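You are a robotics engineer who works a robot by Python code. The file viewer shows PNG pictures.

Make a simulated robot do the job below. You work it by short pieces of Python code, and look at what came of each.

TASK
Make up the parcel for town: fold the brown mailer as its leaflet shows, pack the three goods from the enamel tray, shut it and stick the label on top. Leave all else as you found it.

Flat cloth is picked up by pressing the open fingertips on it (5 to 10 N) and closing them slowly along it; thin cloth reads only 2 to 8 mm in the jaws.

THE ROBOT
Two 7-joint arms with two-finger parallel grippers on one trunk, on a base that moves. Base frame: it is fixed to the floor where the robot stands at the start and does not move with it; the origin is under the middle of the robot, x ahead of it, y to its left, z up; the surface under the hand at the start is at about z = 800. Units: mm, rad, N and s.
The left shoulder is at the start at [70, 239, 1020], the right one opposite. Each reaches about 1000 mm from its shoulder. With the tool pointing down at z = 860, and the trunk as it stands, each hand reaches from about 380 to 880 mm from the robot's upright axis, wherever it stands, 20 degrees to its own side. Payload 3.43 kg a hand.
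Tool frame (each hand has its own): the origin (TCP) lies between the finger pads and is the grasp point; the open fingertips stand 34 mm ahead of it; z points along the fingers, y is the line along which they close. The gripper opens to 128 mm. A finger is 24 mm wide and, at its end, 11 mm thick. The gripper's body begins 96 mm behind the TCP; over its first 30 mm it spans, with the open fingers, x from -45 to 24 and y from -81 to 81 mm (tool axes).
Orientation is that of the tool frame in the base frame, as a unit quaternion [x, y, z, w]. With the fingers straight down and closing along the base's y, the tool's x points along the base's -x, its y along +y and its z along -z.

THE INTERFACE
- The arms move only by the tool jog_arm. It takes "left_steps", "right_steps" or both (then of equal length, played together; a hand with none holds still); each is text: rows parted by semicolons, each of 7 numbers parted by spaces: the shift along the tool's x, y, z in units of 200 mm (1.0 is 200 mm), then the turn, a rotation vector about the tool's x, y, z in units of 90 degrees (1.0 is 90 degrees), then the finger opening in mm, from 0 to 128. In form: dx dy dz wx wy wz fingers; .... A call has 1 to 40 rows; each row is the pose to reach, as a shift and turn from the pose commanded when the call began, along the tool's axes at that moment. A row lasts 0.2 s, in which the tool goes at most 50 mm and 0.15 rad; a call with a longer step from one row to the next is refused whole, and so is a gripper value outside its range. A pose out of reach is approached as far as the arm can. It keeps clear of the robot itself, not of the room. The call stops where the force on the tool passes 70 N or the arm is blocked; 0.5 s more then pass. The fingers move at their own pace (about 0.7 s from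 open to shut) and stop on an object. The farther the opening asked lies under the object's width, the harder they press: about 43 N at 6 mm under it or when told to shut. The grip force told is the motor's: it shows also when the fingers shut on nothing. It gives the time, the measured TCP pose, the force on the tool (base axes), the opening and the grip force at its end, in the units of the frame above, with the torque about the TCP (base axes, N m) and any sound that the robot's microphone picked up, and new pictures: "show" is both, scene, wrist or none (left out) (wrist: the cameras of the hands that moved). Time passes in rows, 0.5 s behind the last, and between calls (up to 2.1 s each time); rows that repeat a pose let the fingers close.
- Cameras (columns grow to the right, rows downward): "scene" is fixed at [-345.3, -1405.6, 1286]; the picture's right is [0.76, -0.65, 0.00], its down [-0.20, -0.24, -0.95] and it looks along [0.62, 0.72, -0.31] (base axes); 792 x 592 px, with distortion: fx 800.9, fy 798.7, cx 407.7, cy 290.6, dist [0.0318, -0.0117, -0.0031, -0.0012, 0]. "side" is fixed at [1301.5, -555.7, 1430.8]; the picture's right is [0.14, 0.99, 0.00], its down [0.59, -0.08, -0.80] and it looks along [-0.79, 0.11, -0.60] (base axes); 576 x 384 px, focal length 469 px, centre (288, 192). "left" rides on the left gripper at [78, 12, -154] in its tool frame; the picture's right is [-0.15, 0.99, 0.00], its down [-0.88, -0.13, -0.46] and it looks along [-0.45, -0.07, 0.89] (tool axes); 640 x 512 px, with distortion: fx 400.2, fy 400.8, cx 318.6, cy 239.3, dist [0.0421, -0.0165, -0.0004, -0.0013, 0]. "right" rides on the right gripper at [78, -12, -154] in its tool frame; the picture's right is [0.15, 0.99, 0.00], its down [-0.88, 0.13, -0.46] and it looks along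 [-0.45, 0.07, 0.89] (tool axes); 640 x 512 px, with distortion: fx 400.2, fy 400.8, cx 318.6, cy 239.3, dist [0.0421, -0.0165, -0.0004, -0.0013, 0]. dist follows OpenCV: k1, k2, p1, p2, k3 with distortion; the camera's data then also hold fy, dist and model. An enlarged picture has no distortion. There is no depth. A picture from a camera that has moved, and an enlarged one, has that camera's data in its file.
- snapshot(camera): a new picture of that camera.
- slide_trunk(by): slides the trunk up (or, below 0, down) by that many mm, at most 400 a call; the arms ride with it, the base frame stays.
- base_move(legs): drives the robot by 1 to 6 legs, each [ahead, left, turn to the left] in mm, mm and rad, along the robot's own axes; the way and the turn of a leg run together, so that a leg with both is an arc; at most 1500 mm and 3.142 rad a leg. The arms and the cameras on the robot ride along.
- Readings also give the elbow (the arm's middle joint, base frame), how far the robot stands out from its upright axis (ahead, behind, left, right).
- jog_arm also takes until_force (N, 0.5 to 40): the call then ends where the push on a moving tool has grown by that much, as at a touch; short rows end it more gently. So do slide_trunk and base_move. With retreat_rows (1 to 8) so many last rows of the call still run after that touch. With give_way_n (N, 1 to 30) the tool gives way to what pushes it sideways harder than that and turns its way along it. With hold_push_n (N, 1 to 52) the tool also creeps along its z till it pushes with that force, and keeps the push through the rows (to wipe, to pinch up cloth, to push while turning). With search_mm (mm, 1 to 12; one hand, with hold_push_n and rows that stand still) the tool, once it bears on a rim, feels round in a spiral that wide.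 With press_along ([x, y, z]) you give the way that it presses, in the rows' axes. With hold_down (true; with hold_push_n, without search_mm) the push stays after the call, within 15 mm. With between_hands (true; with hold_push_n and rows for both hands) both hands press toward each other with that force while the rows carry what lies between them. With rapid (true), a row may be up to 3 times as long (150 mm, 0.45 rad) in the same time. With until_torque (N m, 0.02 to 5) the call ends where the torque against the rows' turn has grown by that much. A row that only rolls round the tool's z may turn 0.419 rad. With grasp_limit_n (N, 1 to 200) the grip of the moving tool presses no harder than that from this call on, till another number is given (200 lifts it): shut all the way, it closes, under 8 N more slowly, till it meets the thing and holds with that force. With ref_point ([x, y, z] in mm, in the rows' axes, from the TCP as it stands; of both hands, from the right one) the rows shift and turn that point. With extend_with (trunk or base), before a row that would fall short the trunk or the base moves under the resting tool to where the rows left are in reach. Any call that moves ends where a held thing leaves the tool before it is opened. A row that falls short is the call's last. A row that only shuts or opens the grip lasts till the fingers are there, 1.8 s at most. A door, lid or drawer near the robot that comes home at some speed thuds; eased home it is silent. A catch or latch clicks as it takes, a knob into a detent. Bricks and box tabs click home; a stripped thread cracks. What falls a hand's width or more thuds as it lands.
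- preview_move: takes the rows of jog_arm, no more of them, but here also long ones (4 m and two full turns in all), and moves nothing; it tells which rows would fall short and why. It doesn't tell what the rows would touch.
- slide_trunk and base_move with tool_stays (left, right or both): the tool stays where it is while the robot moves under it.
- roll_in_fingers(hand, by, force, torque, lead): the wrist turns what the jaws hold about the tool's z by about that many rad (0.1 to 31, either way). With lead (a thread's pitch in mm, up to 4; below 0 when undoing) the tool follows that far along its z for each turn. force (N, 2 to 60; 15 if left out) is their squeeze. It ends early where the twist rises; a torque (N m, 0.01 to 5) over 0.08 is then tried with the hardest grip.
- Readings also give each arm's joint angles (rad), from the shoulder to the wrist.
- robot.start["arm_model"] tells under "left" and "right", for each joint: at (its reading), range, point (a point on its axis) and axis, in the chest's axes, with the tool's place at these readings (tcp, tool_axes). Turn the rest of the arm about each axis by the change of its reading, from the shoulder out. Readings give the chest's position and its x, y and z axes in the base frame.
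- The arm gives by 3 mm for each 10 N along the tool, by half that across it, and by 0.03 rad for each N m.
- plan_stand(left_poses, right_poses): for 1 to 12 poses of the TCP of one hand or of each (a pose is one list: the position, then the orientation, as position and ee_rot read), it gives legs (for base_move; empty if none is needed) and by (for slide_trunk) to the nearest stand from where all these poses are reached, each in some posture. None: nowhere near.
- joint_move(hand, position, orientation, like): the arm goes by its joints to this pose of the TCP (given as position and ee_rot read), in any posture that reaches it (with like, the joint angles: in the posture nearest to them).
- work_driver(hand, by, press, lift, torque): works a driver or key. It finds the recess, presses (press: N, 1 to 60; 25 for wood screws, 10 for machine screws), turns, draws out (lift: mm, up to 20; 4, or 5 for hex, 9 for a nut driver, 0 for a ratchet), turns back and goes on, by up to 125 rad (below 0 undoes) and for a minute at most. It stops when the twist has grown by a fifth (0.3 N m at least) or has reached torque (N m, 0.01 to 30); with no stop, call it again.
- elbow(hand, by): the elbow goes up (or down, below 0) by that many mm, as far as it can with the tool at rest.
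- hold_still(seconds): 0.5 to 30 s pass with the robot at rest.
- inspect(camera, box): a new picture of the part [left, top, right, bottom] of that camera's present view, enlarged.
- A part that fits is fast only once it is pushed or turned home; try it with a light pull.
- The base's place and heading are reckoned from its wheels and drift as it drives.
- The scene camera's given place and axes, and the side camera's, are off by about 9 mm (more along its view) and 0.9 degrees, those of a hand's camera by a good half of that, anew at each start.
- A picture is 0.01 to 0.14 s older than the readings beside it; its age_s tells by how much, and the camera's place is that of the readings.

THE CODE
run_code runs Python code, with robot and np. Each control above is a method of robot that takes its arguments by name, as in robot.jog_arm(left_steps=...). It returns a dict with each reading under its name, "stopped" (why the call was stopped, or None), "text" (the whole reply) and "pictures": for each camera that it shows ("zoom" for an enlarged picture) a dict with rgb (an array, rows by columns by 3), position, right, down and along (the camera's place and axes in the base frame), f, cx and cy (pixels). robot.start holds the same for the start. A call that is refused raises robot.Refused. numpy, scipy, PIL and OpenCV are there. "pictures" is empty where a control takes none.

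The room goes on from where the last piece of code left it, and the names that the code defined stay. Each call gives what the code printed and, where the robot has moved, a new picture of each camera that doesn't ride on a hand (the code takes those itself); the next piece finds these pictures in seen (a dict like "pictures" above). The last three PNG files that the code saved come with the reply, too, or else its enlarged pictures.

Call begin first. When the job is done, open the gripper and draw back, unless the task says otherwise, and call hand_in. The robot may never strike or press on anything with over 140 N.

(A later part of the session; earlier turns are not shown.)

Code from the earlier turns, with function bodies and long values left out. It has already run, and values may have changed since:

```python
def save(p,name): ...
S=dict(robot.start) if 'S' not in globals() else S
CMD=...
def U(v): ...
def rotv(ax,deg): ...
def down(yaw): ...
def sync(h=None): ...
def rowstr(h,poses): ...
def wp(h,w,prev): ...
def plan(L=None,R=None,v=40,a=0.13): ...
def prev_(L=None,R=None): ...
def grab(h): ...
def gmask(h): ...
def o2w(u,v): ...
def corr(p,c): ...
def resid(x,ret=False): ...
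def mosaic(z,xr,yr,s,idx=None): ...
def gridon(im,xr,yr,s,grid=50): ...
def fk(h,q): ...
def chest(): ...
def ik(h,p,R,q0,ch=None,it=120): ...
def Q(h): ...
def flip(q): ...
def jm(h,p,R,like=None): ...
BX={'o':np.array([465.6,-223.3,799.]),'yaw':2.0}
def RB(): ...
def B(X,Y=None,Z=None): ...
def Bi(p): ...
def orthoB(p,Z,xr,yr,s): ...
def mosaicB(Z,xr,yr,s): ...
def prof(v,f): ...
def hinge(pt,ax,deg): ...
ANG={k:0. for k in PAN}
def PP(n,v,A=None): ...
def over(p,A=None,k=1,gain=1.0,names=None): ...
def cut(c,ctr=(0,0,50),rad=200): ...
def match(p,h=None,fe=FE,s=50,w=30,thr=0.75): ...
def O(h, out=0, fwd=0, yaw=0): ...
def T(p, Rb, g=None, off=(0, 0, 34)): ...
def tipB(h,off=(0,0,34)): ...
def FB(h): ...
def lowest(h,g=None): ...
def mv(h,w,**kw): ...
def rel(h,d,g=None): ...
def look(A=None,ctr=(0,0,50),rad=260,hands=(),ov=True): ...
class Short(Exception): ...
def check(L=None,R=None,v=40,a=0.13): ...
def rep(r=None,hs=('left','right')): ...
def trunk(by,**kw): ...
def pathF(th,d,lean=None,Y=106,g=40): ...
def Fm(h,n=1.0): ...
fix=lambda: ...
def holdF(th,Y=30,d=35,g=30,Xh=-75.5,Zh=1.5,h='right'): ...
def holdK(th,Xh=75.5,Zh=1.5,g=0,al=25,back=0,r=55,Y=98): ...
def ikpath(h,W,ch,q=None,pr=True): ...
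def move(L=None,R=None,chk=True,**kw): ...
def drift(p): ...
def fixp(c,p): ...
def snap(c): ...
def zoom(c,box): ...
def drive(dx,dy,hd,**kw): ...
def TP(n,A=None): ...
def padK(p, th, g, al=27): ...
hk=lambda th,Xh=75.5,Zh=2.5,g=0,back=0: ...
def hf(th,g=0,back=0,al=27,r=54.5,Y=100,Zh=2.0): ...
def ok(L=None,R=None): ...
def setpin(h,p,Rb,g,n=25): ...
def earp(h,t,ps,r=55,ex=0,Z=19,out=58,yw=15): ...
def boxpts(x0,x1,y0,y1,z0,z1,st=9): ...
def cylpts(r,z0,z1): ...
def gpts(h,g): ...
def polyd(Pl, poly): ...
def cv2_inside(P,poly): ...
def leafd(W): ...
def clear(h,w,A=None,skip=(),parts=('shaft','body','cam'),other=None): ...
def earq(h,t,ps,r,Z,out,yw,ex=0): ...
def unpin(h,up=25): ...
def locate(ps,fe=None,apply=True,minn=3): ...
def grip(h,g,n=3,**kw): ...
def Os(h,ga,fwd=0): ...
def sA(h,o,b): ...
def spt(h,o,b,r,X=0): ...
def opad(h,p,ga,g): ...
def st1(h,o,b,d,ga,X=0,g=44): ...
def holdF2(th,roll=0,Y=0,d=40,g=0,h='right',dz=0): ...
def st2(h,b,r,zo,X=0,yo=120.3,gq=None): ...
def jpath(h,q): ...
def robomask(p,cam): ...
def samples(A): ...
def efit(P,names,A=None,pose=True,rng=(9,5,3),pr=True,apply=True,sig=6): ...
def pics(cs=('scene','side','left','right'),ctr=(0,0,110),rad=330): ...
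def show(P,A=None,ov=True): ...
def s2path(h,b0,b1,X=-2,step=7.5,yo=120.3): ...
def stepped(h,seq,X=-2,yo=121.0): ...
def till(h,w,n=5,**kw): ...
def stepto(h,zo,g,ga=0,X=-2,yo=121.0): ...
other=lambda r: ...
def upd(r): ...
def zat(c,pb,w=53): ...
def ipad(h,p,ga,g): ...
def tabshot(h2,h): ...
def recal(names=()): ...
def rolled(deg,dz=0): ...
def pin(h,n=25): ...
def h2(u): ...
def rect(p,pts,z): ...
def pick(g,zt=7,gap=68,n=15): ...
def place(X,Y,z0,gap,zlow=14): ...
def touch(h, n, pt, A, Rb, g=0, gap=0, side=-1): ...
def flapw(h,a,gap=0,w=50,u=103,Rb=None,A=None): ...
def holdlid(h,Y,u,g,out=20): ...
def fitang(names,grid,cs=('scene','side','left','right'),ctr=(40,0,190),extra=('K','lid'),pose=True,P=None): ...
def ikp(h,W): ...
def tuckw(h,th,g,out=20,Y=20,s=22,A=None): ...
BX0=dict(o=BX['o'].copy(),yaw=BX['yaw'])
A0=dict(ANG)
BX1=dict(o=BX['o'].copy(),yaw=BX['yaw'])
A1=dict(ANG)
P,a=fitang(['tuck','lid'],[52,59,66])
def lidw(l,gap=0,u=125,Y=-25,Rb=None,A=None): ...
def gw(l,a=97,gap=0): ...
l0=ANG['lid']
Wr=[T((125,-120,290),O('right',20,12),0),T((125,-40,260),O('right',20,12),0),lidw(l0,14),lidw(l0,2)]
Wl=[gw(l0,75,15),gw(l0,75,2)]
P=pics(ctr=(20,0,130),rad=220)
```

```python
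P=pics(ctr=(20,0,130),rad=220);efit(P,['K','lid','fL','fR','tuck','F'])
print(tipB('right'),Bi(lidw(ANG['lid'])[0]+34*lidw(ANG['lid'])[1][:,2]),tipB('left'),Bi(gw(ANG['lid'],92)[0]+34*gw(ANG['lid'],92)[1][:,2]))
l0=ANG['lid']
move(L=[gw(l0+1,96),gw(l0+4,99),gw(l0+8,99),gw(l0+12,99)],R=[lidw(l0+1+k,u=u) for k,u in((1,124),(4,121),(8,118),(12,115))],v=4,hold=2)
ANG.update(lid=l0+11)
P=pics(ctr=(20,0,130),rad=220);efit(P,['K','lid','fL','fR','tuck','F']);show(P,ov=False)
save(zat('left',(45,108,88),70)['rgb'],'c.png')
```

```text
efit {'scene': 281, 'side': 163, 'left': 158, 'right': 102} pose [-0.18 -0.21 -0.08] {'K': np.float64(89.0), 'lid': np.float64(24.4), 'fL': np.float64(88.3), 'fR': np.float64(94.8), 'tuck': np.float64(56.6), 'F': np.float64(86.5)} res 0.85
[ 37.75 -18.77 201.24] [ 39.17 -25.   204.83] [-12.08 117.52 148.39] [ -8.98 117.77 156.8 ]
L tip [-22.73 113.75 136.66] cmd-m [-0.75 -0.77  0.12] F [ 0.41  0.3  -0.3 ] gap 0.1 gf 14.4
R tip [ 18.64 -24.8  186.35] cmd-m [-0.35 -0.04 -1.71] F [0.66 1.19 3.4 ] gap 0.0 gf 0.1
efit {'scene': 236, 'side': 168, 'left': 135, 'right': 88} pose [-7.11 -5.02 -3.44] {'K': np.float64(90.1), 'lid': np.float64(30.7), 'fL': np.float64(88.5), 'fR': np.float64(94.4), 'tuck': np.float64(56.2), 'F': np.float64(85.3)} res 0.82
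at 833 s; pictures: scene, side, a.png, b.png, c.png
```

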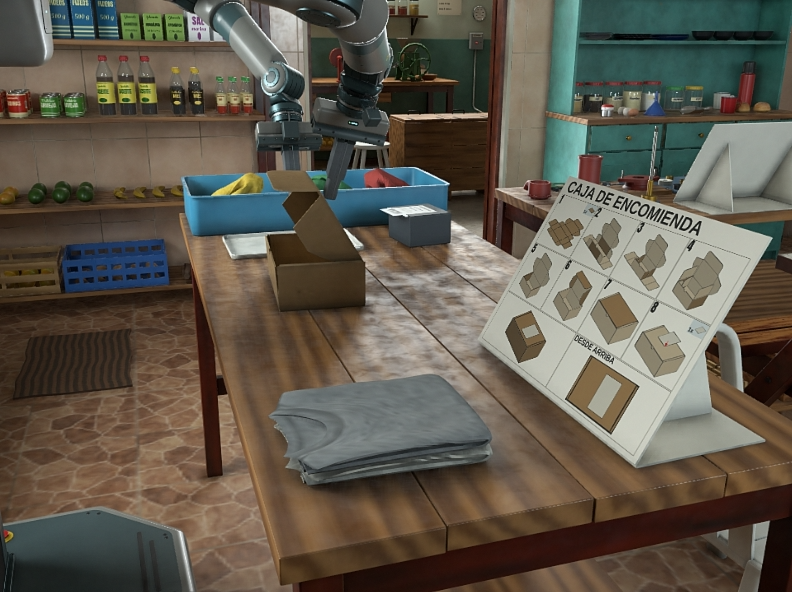

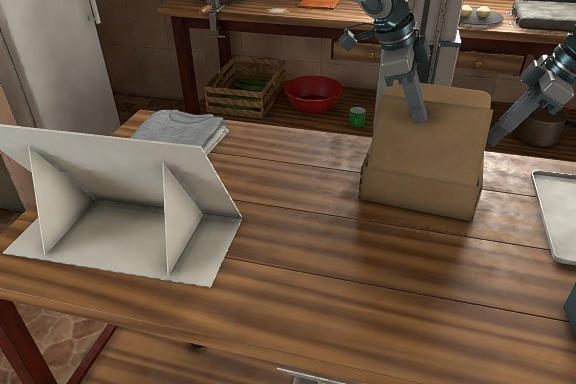

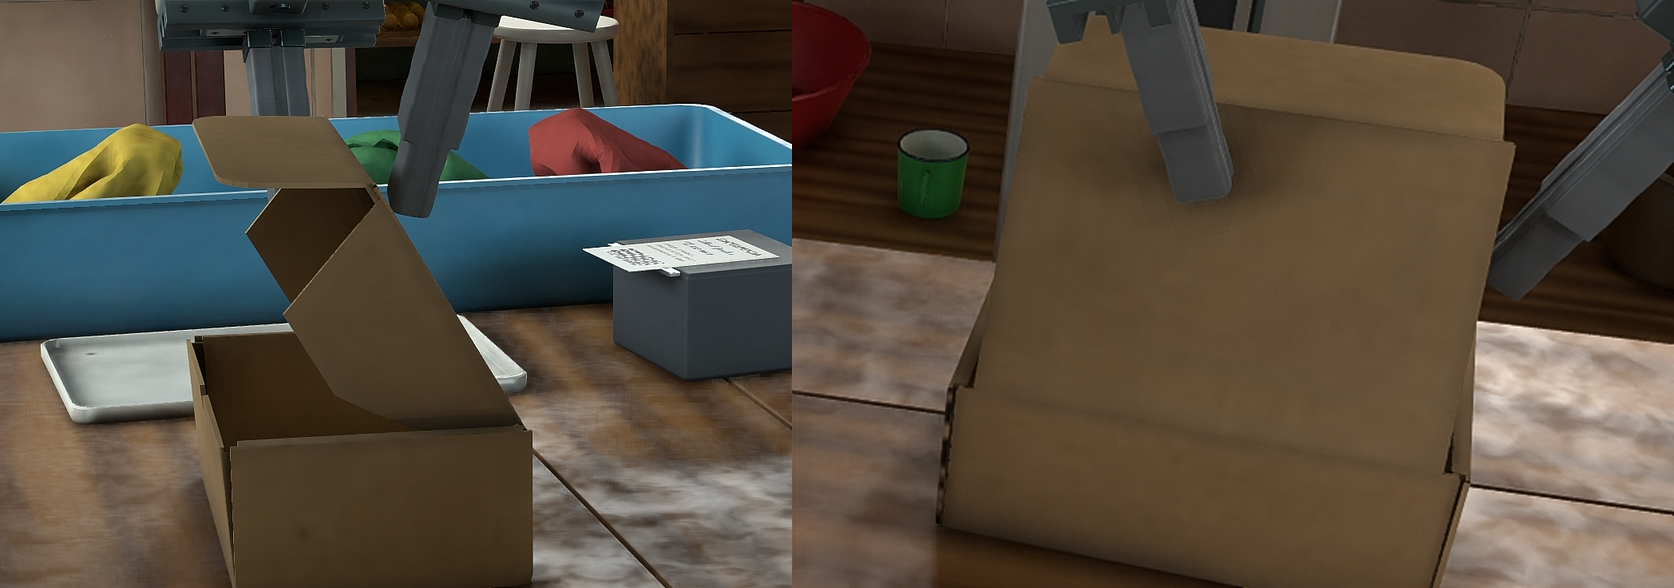

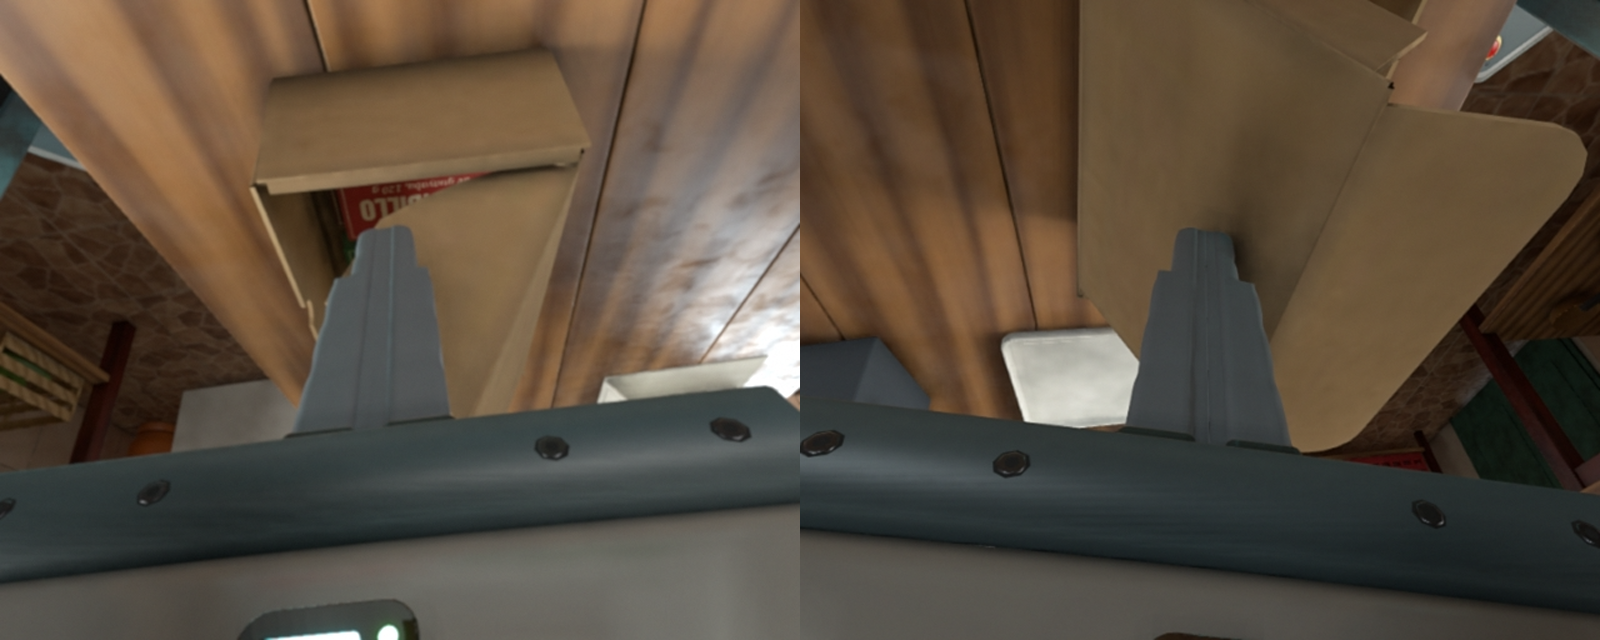

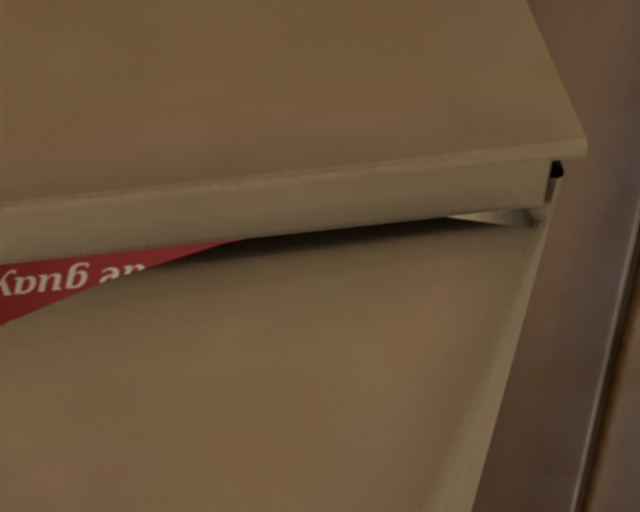

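```python
P=pics(ctr=(20,0,130),rad=220);efit(P,['K','lid','fL','fR','tuck','F'])
l0=ANG['lid'];print(tipB('right'),tipB('left'))
move(L=[gw(l0+3,92),gw(l0+7,93),gw(l0+11,93),gw(l0+15,93)],R=[lidw(l0+1+k,u=u,Y=-15) for k,u in((3,117),(7,117),(11,117),(15,117))],v=4,hold=2)
ANG.update(lid=l0+13)
P=pics(ctr=(20,0,130),rad=220);efit(P,['K','lid','fL','fR','tuck','F']);show(P,ov=False)
save(zat('left',(25,108,88),90)['rgb'],'c.png')
```

```text
efit {'scene': 252, 'side': 162, 'left': 134, 'right': 89} pose [ 0.11 -0.3  -0.09] {'K': np.float64(90.3), 'lid': np.float64(30.3), 'fL': np.float64(88.2), 'fR': np.float64(94.4), 'tuck': np.float64(56.4), 'F': np.float64(85.3)} res 0.86
[ 26.81 -17.86 186.35] [-23.01 117.88 136.66]
L tip [-30.97 117.   118.67] cmd-m [-0.81  0.51  0.11] F [-0.8  1.5 -0.6] gap 0.1 gf 14.3
R tip [ -2.84 -15.42 174.07] cmd-m [ 0.34  0.3  -0.88] F [2.4  0.61 1.2 ] gap 0.0 gf 0.0
efit {'scene': 185, 'side': 177, 'left': 114, 'right': 55} pose [-9.67 -3.02 -0.29] {'K': np.float64(90.2), 'lid': np.float64(40.1), 'fL': np.float64(89.1), 'fR': np.float64(89.7), 'tuck': np.float64(56.6), 'F': np.float64(85.5)} res 1.12
at 836 s; pictures: scene, side, a.png, b.png, c.png
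```

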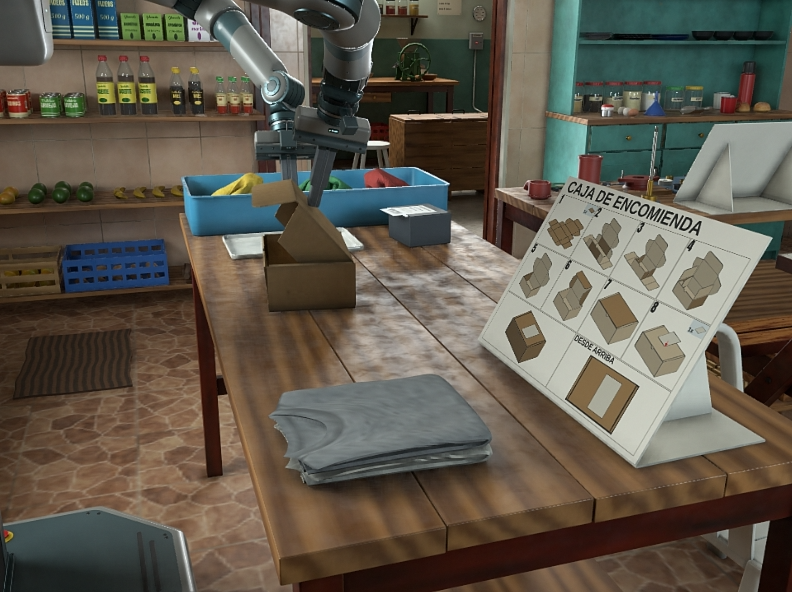

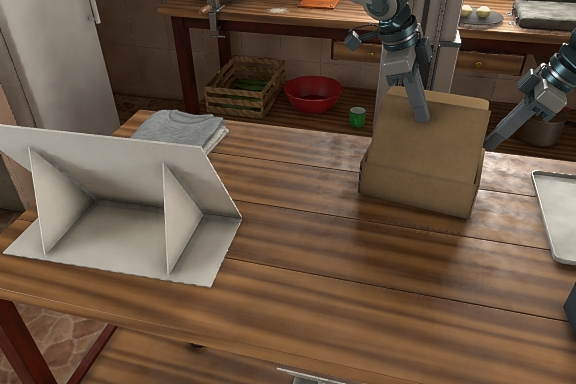

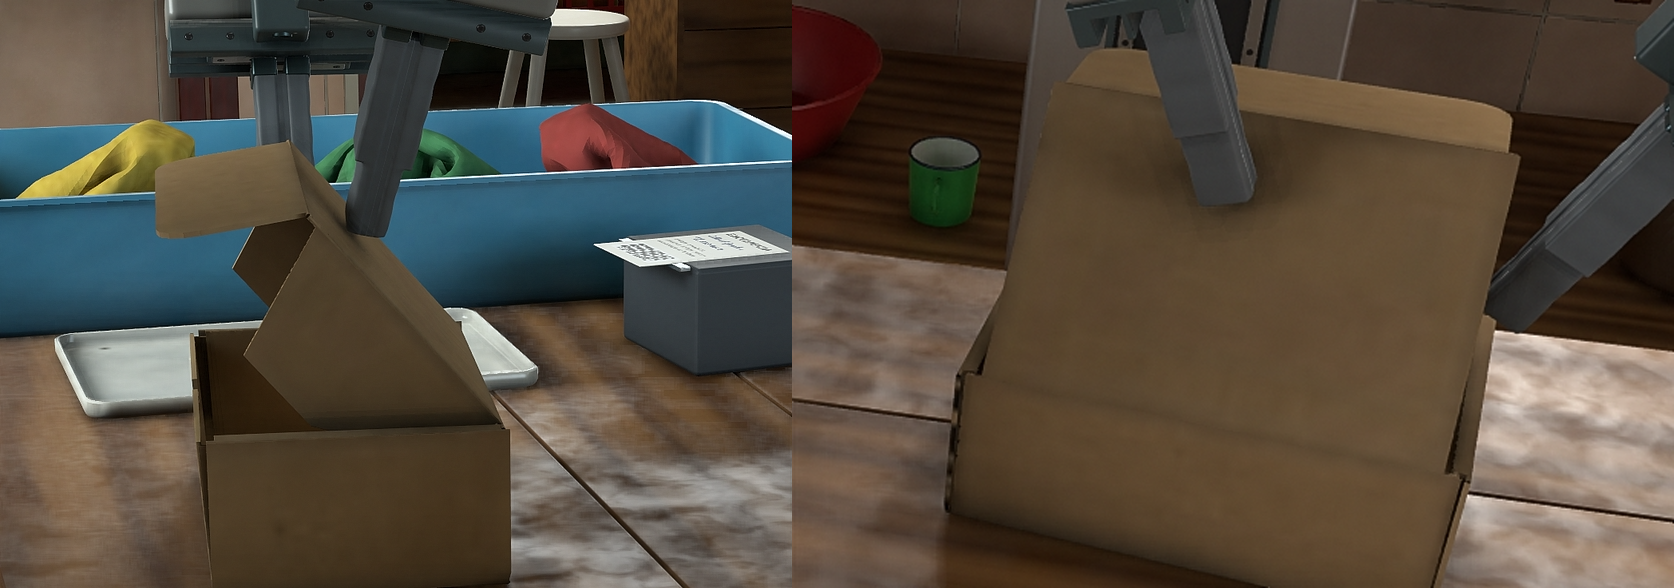

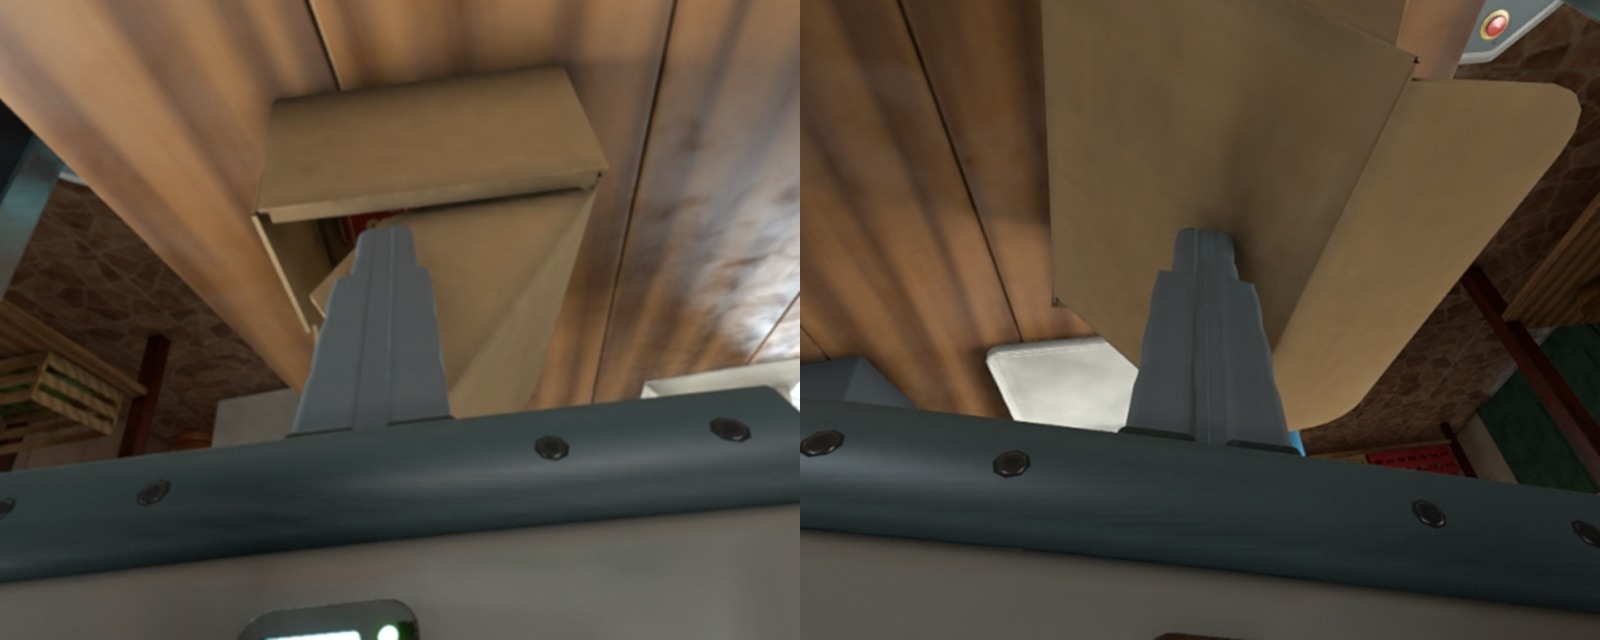

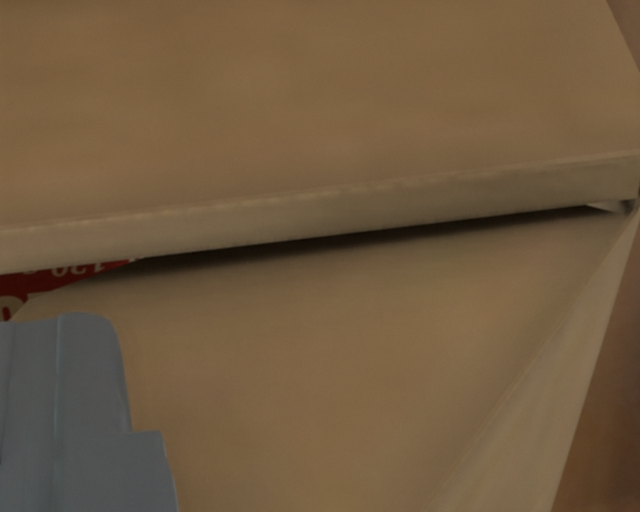

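```python
P=pics(ctr=(20,0,130),rad=220);ANG['fR']=94.4;efit(P,['K','lid','tuck','F']);efit(P,['K','lid','tuck','F'])
Rl=Os('left',0,-12)
Wl=[rel('left',(0,35,15)),T((-60,190,200),O('left',20,0),0),T((-150,130,230),rotv([0,1,0],-10)@down(-45),30),T((-150,20,215),Rl,50)]
print(ok(L=Wl))
for w in Wl: print(clear('left',w,parts=('tip','shaft','body','cam'),other=(*CMD['right'],0)))
mv('left',Wl,hold=2)
P=pics(ctr=(0,0,130),rad=220);efit(P,['K','lid','tuck','F','fL']);show(P);print(BX,tipB('right'),Q('left'),Q('right'))
```

```text
efit {'scene': 217, 'side': 179, 'left': 118, 'right': 69} pose [-4.22  0.85 -2.22] {'K': np.float64(89.9), 'lid': np.float64(40.7), 'tuck': np.float64(57.2), 'F': np.float64(86.9)} res 0.82
efit {'scene': 218, 'side': 180, 'left': 119, 'right': 70} pose [ 0.02  0.15 -0.02] {'K': np.float64(89.9), 'lid': np.float64(40.7), 'tuck': np.float64(57.2), 'F': np.float64(86.9)} res 0.80
ok
tip-fL 33, tip-lid 46, shaft-fL 52
tip-tuck 75, tip-lid 75, tip-fL 77
tip-tuck 67, shaft-tuck 100, tip-lid 111
tip-tuck 48, shaft-tuck 82, tip-lid 116
L tip [-150.84   19.36  211.84] cmd-m [1.09 0.23 3.16] F [0.17 0.1  0.  ] gap 49.7 gf 0.1
efit {'scene': 234, 'side': 168, 'left': 154, 'right': 75} pose [-1.21  0.26  0.02] {'K': np.float64(90.1), 'lid': np.float64(40.7), 'tuck': np.float64(56.9), 'F': np.float64(87.6), 'fL': np.float64(89.6)} res 0.75
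{'o': array([ 477.2 , -155.08,  799.6 ]), 'yaw': np.float64(-30.75782290522999)} [ 11.71 -13.27 173.77] [ 1.33  0.38 -1.85  2.41  0.94 -1.57  1.89] [ 1.38  0.47 -1.84  1.7   1.64 -0.94 -0.24]
at 840 s; pictures: scene, side, a.png, b.png
```

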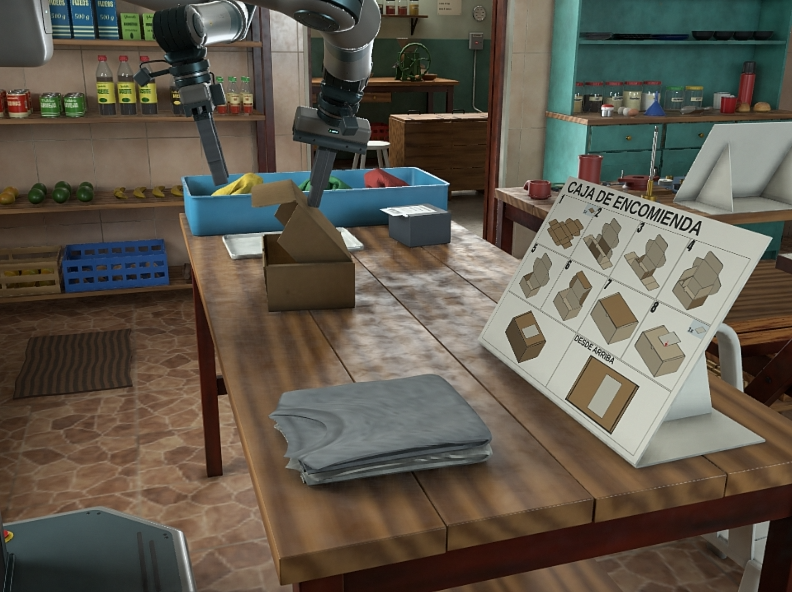

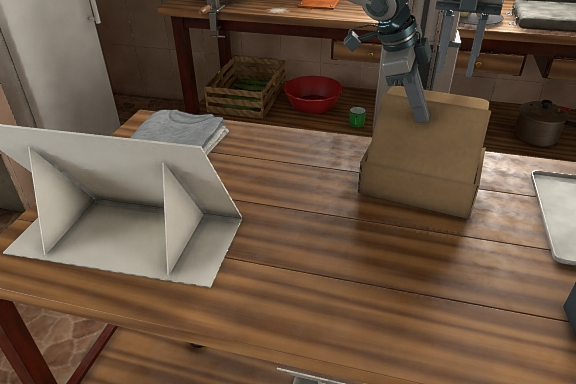

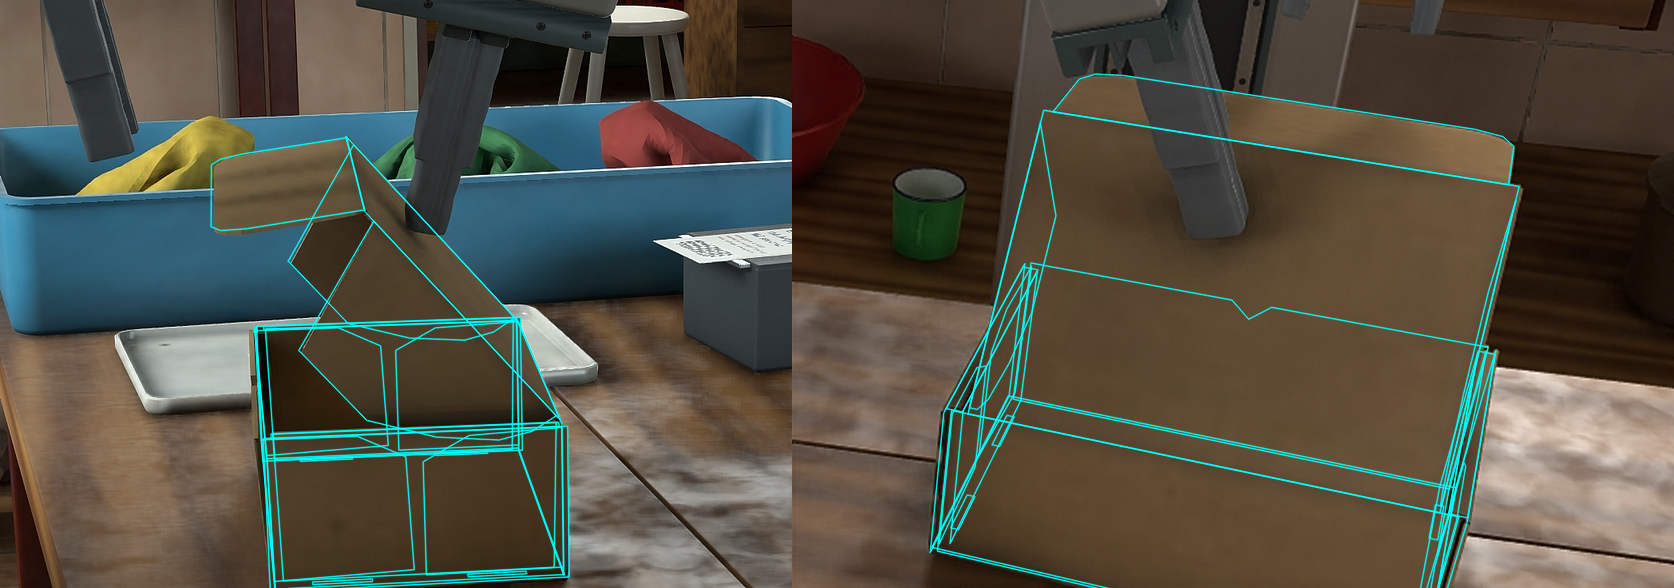

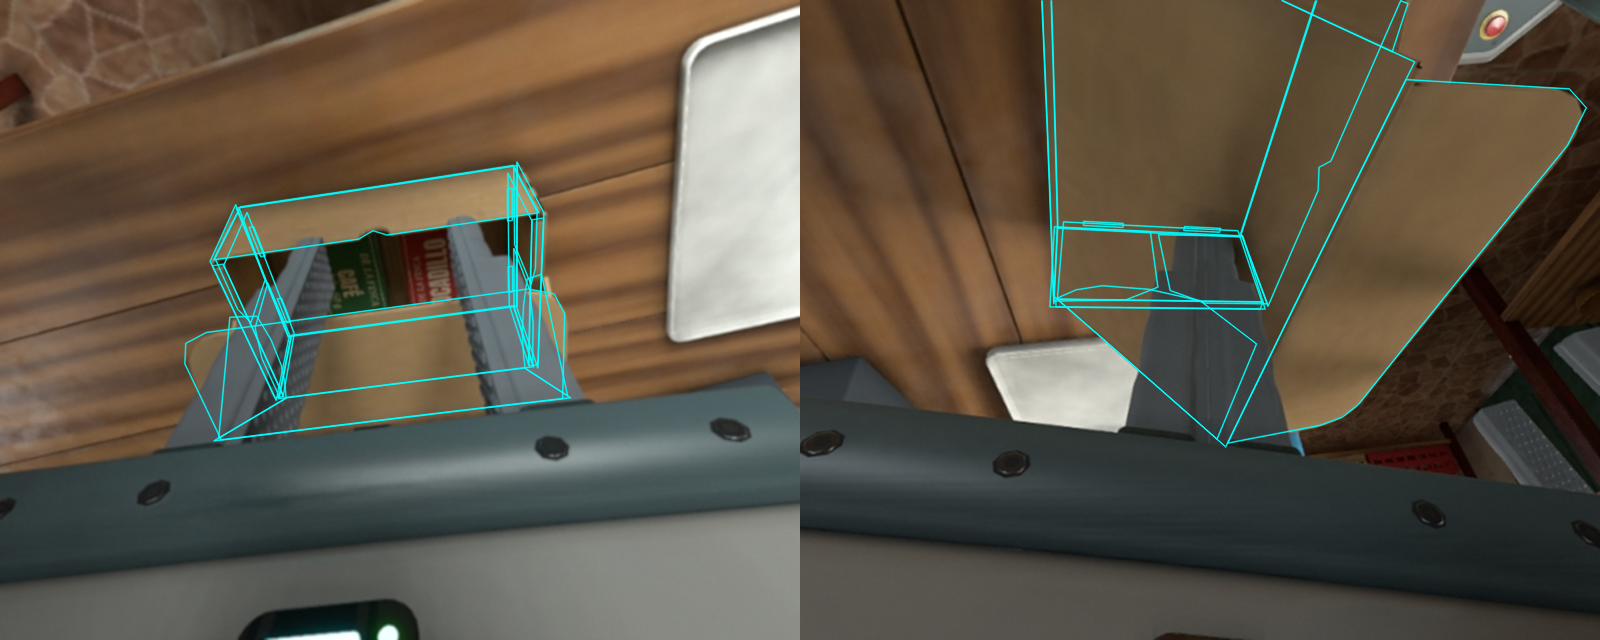

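```python
Rr=O('right',25,20);Rl=Os('left',0,-12)
def lw(phi,u=80,gap=0): return lidw(180-ANG['K']-phi,gap,u=u,Y=0,Rb=Rr)
def tw(phi,th,s=58,gap=0,Y=10): return touch('left','tuck',(308.5+s,Y),{'lid':180-ANG['K']-phi,'tuck':th},Rl,50,gap)
phi=180-ANG['K']-ANG['lid'];print(phi)
Wr=[lw(phi-1.5,106),lw(phi-4,97),lw(42,88),lw(38,80)]
print(ok(R=Wr+[lw(27),lw(15),lw(0)]),ok(L=[tw(38,57,gap=15),tw(38,80),tw(38,103),tw(27,103)]))
for ph,th in((38,57),(38,80),(38,103),(27,103)):
    A={'lid':90-ph,'tuck':th};print(ph,th,Bi(tw(ph,th)[0]+34*tw(ph,th)[1][:,2]),clear('left',tw(ph,th),A,skip=('tuck',),parts=('tip','shaft','body','cam'),other=lw(ph)),'|',clear('right',lw(ph),A))
mv('right',Wr,v=5,a=0.04,hold=2)
ANG.update(lid=51)
P=pics(ctr=(-20,0,120),rad=200);efit(P,['K','lid','tuck','F']);efit(P,['K','lid','tuck','F']);show(P)
```

```text
49.22862316010248
ok ok
38 57 [-98.22  10.   160.96] tip-lid 44, shaft-lid 57, tip-fL 73 | shaft-lid 32, shaft-tuck 52, shaft-K 83
38 80 [-90.54  10.   143.81] tip-lid 40, shaft-lid 44, tip-F 58 | shaft-lid 32, shaft-tuck 52, shaft-K 83
38 103 [-76.97  10.   129.16] shaft-lid 30, tip-lid 30, tip-F 41 | shaft-lid 32, shaft-tuck 52, shaft-K 83
27 103 [-83.76  10.    99.57] tip-F 14, shaft-lid 23, tip-lid 24 | shaft-lid 35, shaft-tuck 58, shaft-K 75
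R tip [ 18.34  -0.19 142.19] cmd-m [-0.13  0.21 -0.23] F [-0.02 -0.36  3.5 ] gap 0.0 gf 0.4
efit {'scene': 237, 'side': 139, 'left': 175, 'right': 96} pose [-0.94  0.37 -0.19] {'K': np.float64(89.5), 'lid': np.float64(50.8), 'tuck': np.float64(57.1), 'F': np.float64(87.4)} res 0.90
efit {'scene': 238, 'side': 139, 'left': 175, 'right': 96} pose [ 0. -0.  0.] {'K': np.float64(89.5), 'lid': np.float64(50.8), 'tuck': np.float64(57.1), 'F': np.float64(87.4)} res 0.90
at 843 s; pictures: scene, side, a.png, b.png
```

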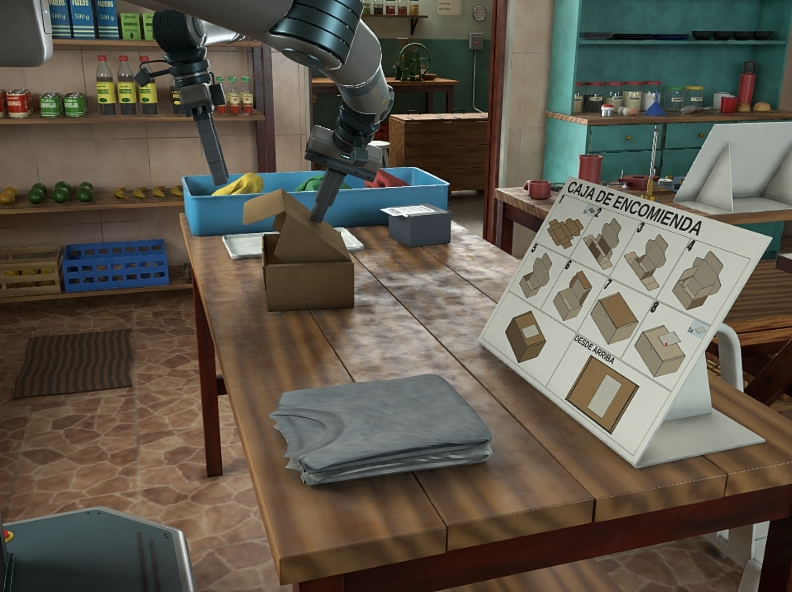

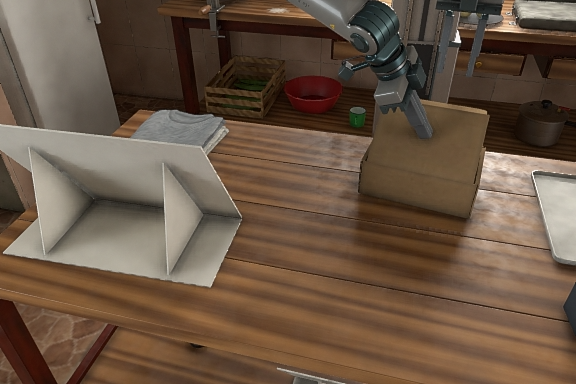

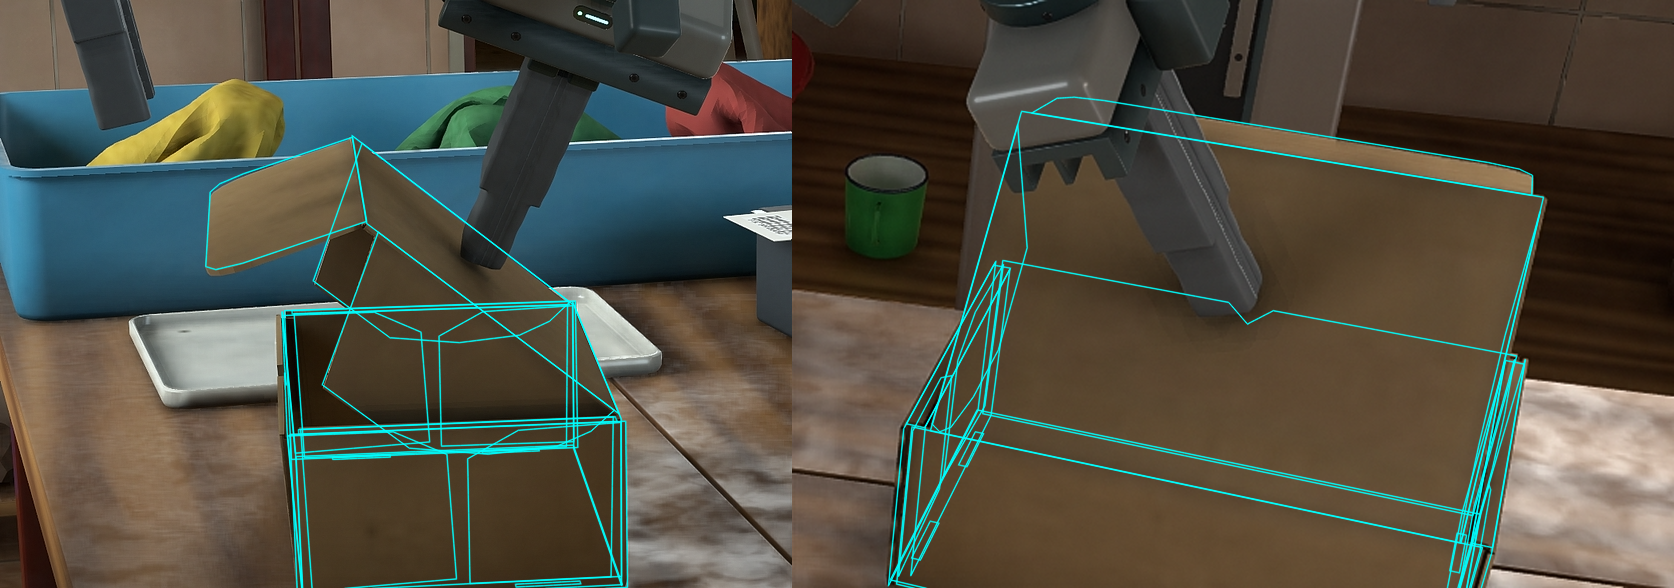

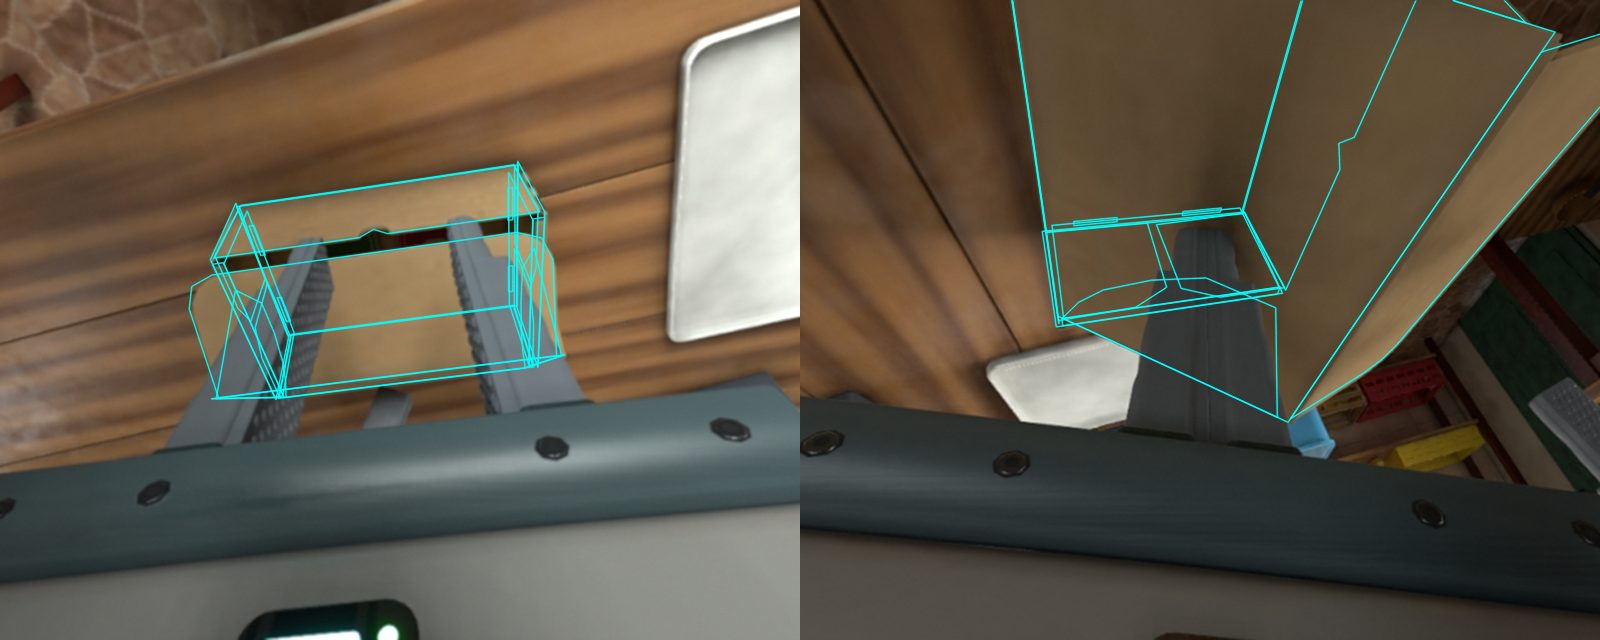

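```python
ph=180-ANG['K']-ANG['lid']
mv('left',[tw(ph,57,66,gap=25),tw(ph,57,66,gap=4)],v=15,q=True,hold=1)
mv('left',[tw(ph,t,s) for t,s in((58,66),(66,66),(74,65),(82,64),(90,63))],v=4,hold=2)
rep(S,['right'])
ANG.update(tuck=87)
P=pics(ctr=(-20,0,120),rad=200);efit(P,['K','lid','tuck','F']);efit(P,['K','lid','tuck','F']);show(P)
```

```text
L tip [-86.9   10.82 139.24] cmd-m [ 0.42 -1.05 -1.56] F [-2.4  -0.27  2.5 ] gap 49.7 gf 0.6
R tip [ 20.92  -1.32 141.65] cmd-m [-0.93  1.71  0.27] F [ 0.79 -0.34 -0.1 ] gap 0.0 gf 0.1
efit {'scene': 231, 'side': 105, 'left': 182, 'right': 58} pose [-0.35  1.06  0.03] {'K': np.float64(89.3), 'lid': np.float64(51.7), 'tuck': np.float64(88.2), 'F': np.float64(87.7)} res 0.78
efit {'scene': 231, 'side': 105, 'left': 182, 'right': 58} pose [-0.01 -0.01  0.01] {'K': np.float64(89.3), 'lid': np.float64(51.7), 'tuck': np.float64(88.2), 'F': np.float64(87.7)} res 0.78
at 848 s; pictures: scene, side, a.png, b.png
```

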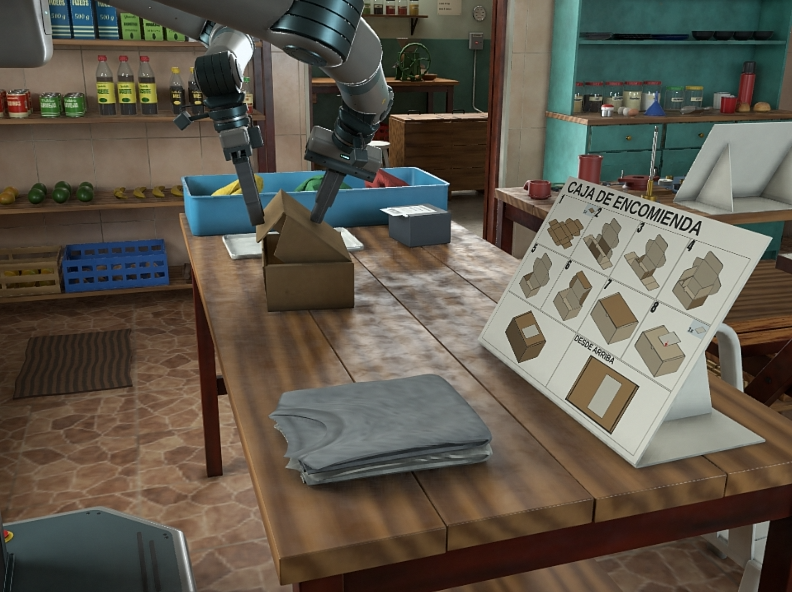

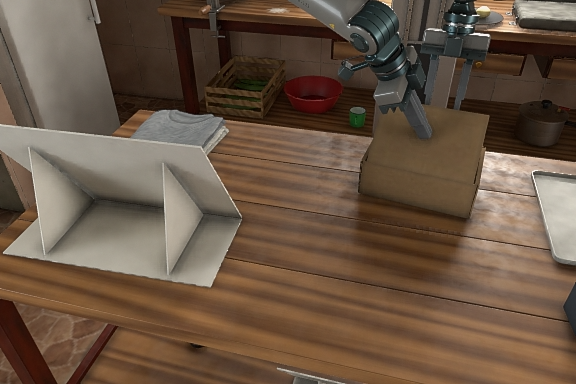

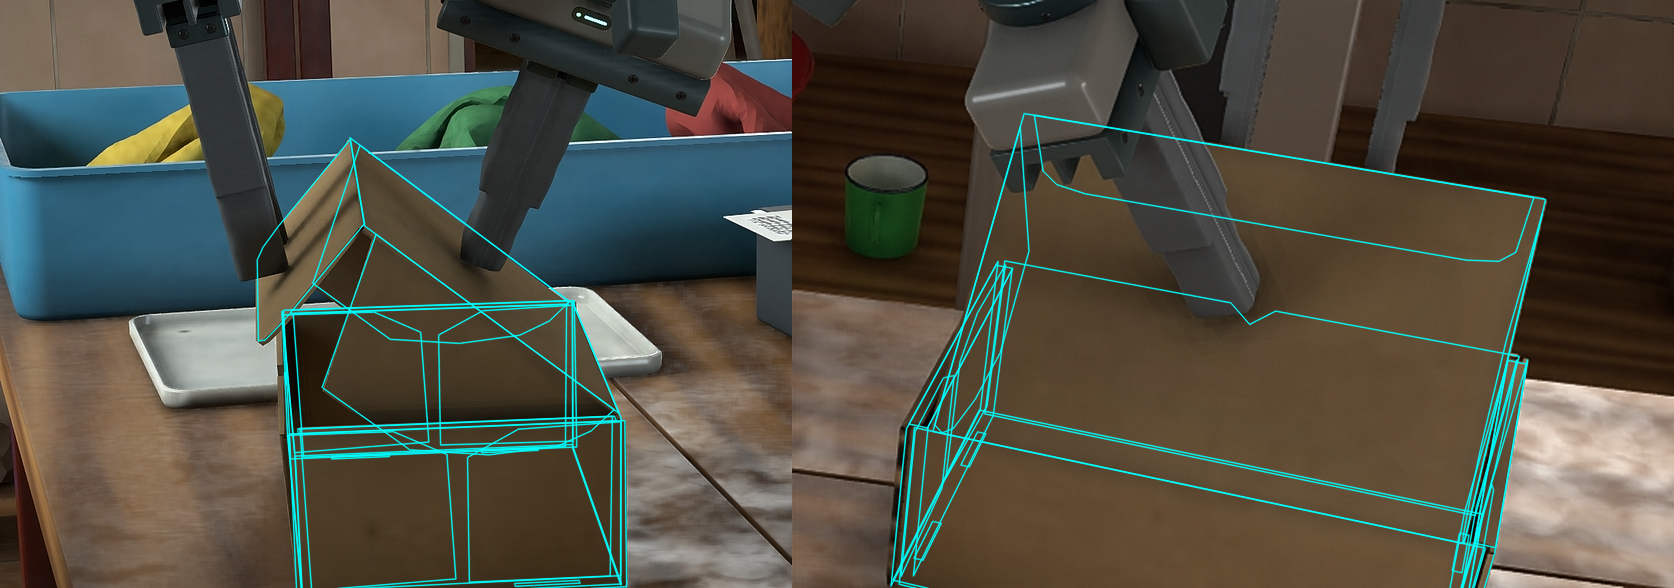

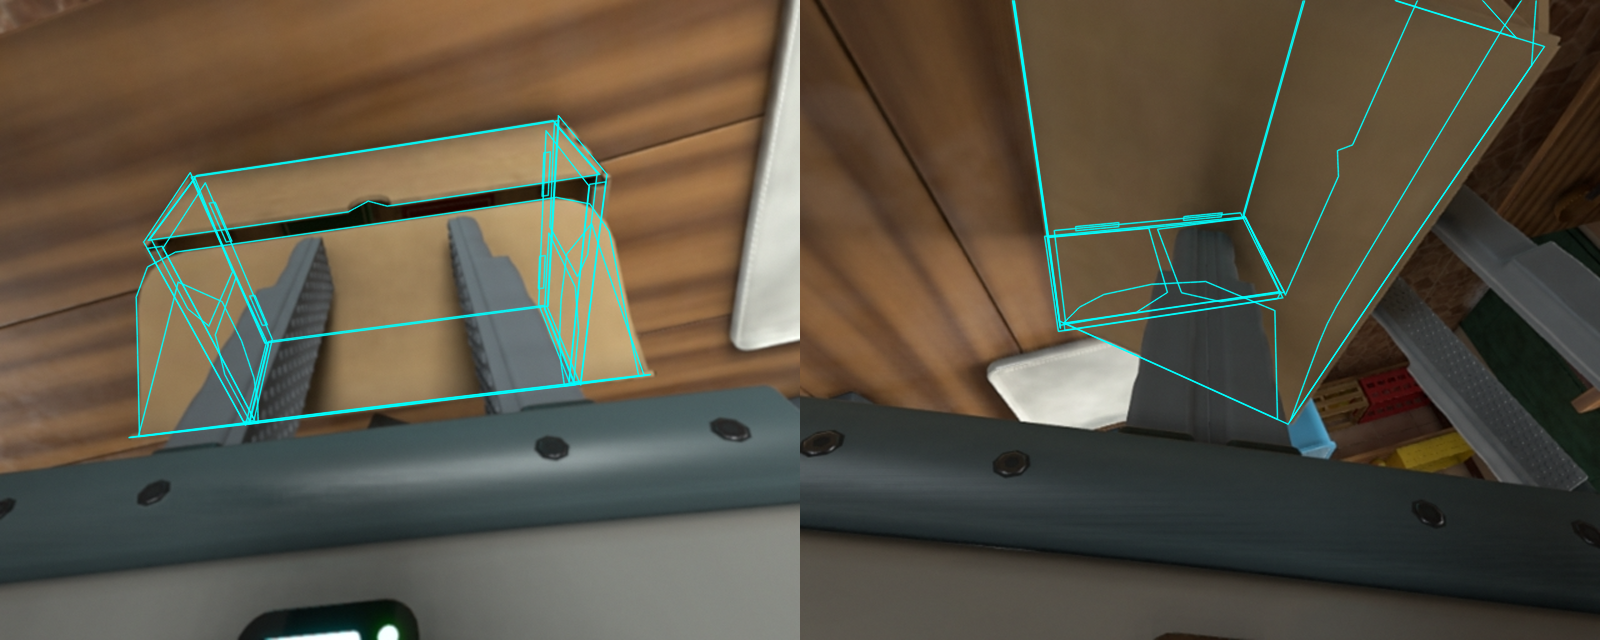

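```python
seq=[(38.5,94),(37.5,99),(36,103),(34,104)]
move(L=[tw(p,t,63) for p,t in seq],R=[lw(p-1.2) for p,t in seq],v=3,hold=2)
ANG.update(tuck=101,lid=180-ANG['K']-34)
P=pics(ctr=(-20,0,120),rad=200);efit(P,['K','lid','tuck','F']);efit(P,['K','lid','tuck','F']);show(P,ov=False)
print('phi',180-ANG['K']-ANG['lid'],'tip',PP('tuck',(386,0,0)),'wall',PP('F',(-159,0,3)))
save(cut('scene',(-75,-40,100),70)['rgb'],'c.png')
```

```text
L tip [-80.84   9.28 112.84] cmd-m [1.23 0.26 0.54] F [-2.16 -0.48  1.3 ] gap 49.9 gf 0.0
R tip [ 14.11  -0.03 135.74] cmd-m [-0.01  0.02  0.05] F [ 1.05 -0.77  1.4 ] gap 0.0 gf 0.1
efit {'scene': 201, 'side': 109, 'left': 148, 'right': 51} pose [ 6.72 -0.24  0.12] {'K': np.float64(89.4), 'lid': np.float64(58.9), 'tuck': np.float64(95.7), 'F': np.float64(86.9)} res 0.58
efit {'scene': 201, 'side': 109, 'left': 149, 'right': 51} pose [ 0.   -0.01  0.01] {'K': np.float64(89.4), 'lid': np.float64(58.9), 'tuck': np.float64(95.7), 'F': np.float64(87.1)} res 0.57
phi 31.718008904680268 tip [-86.12   0.    94.59] wall [-78.29   0.    84.97]
at 851 s; pictures: scene, side, a.png, b.png, c.png
```

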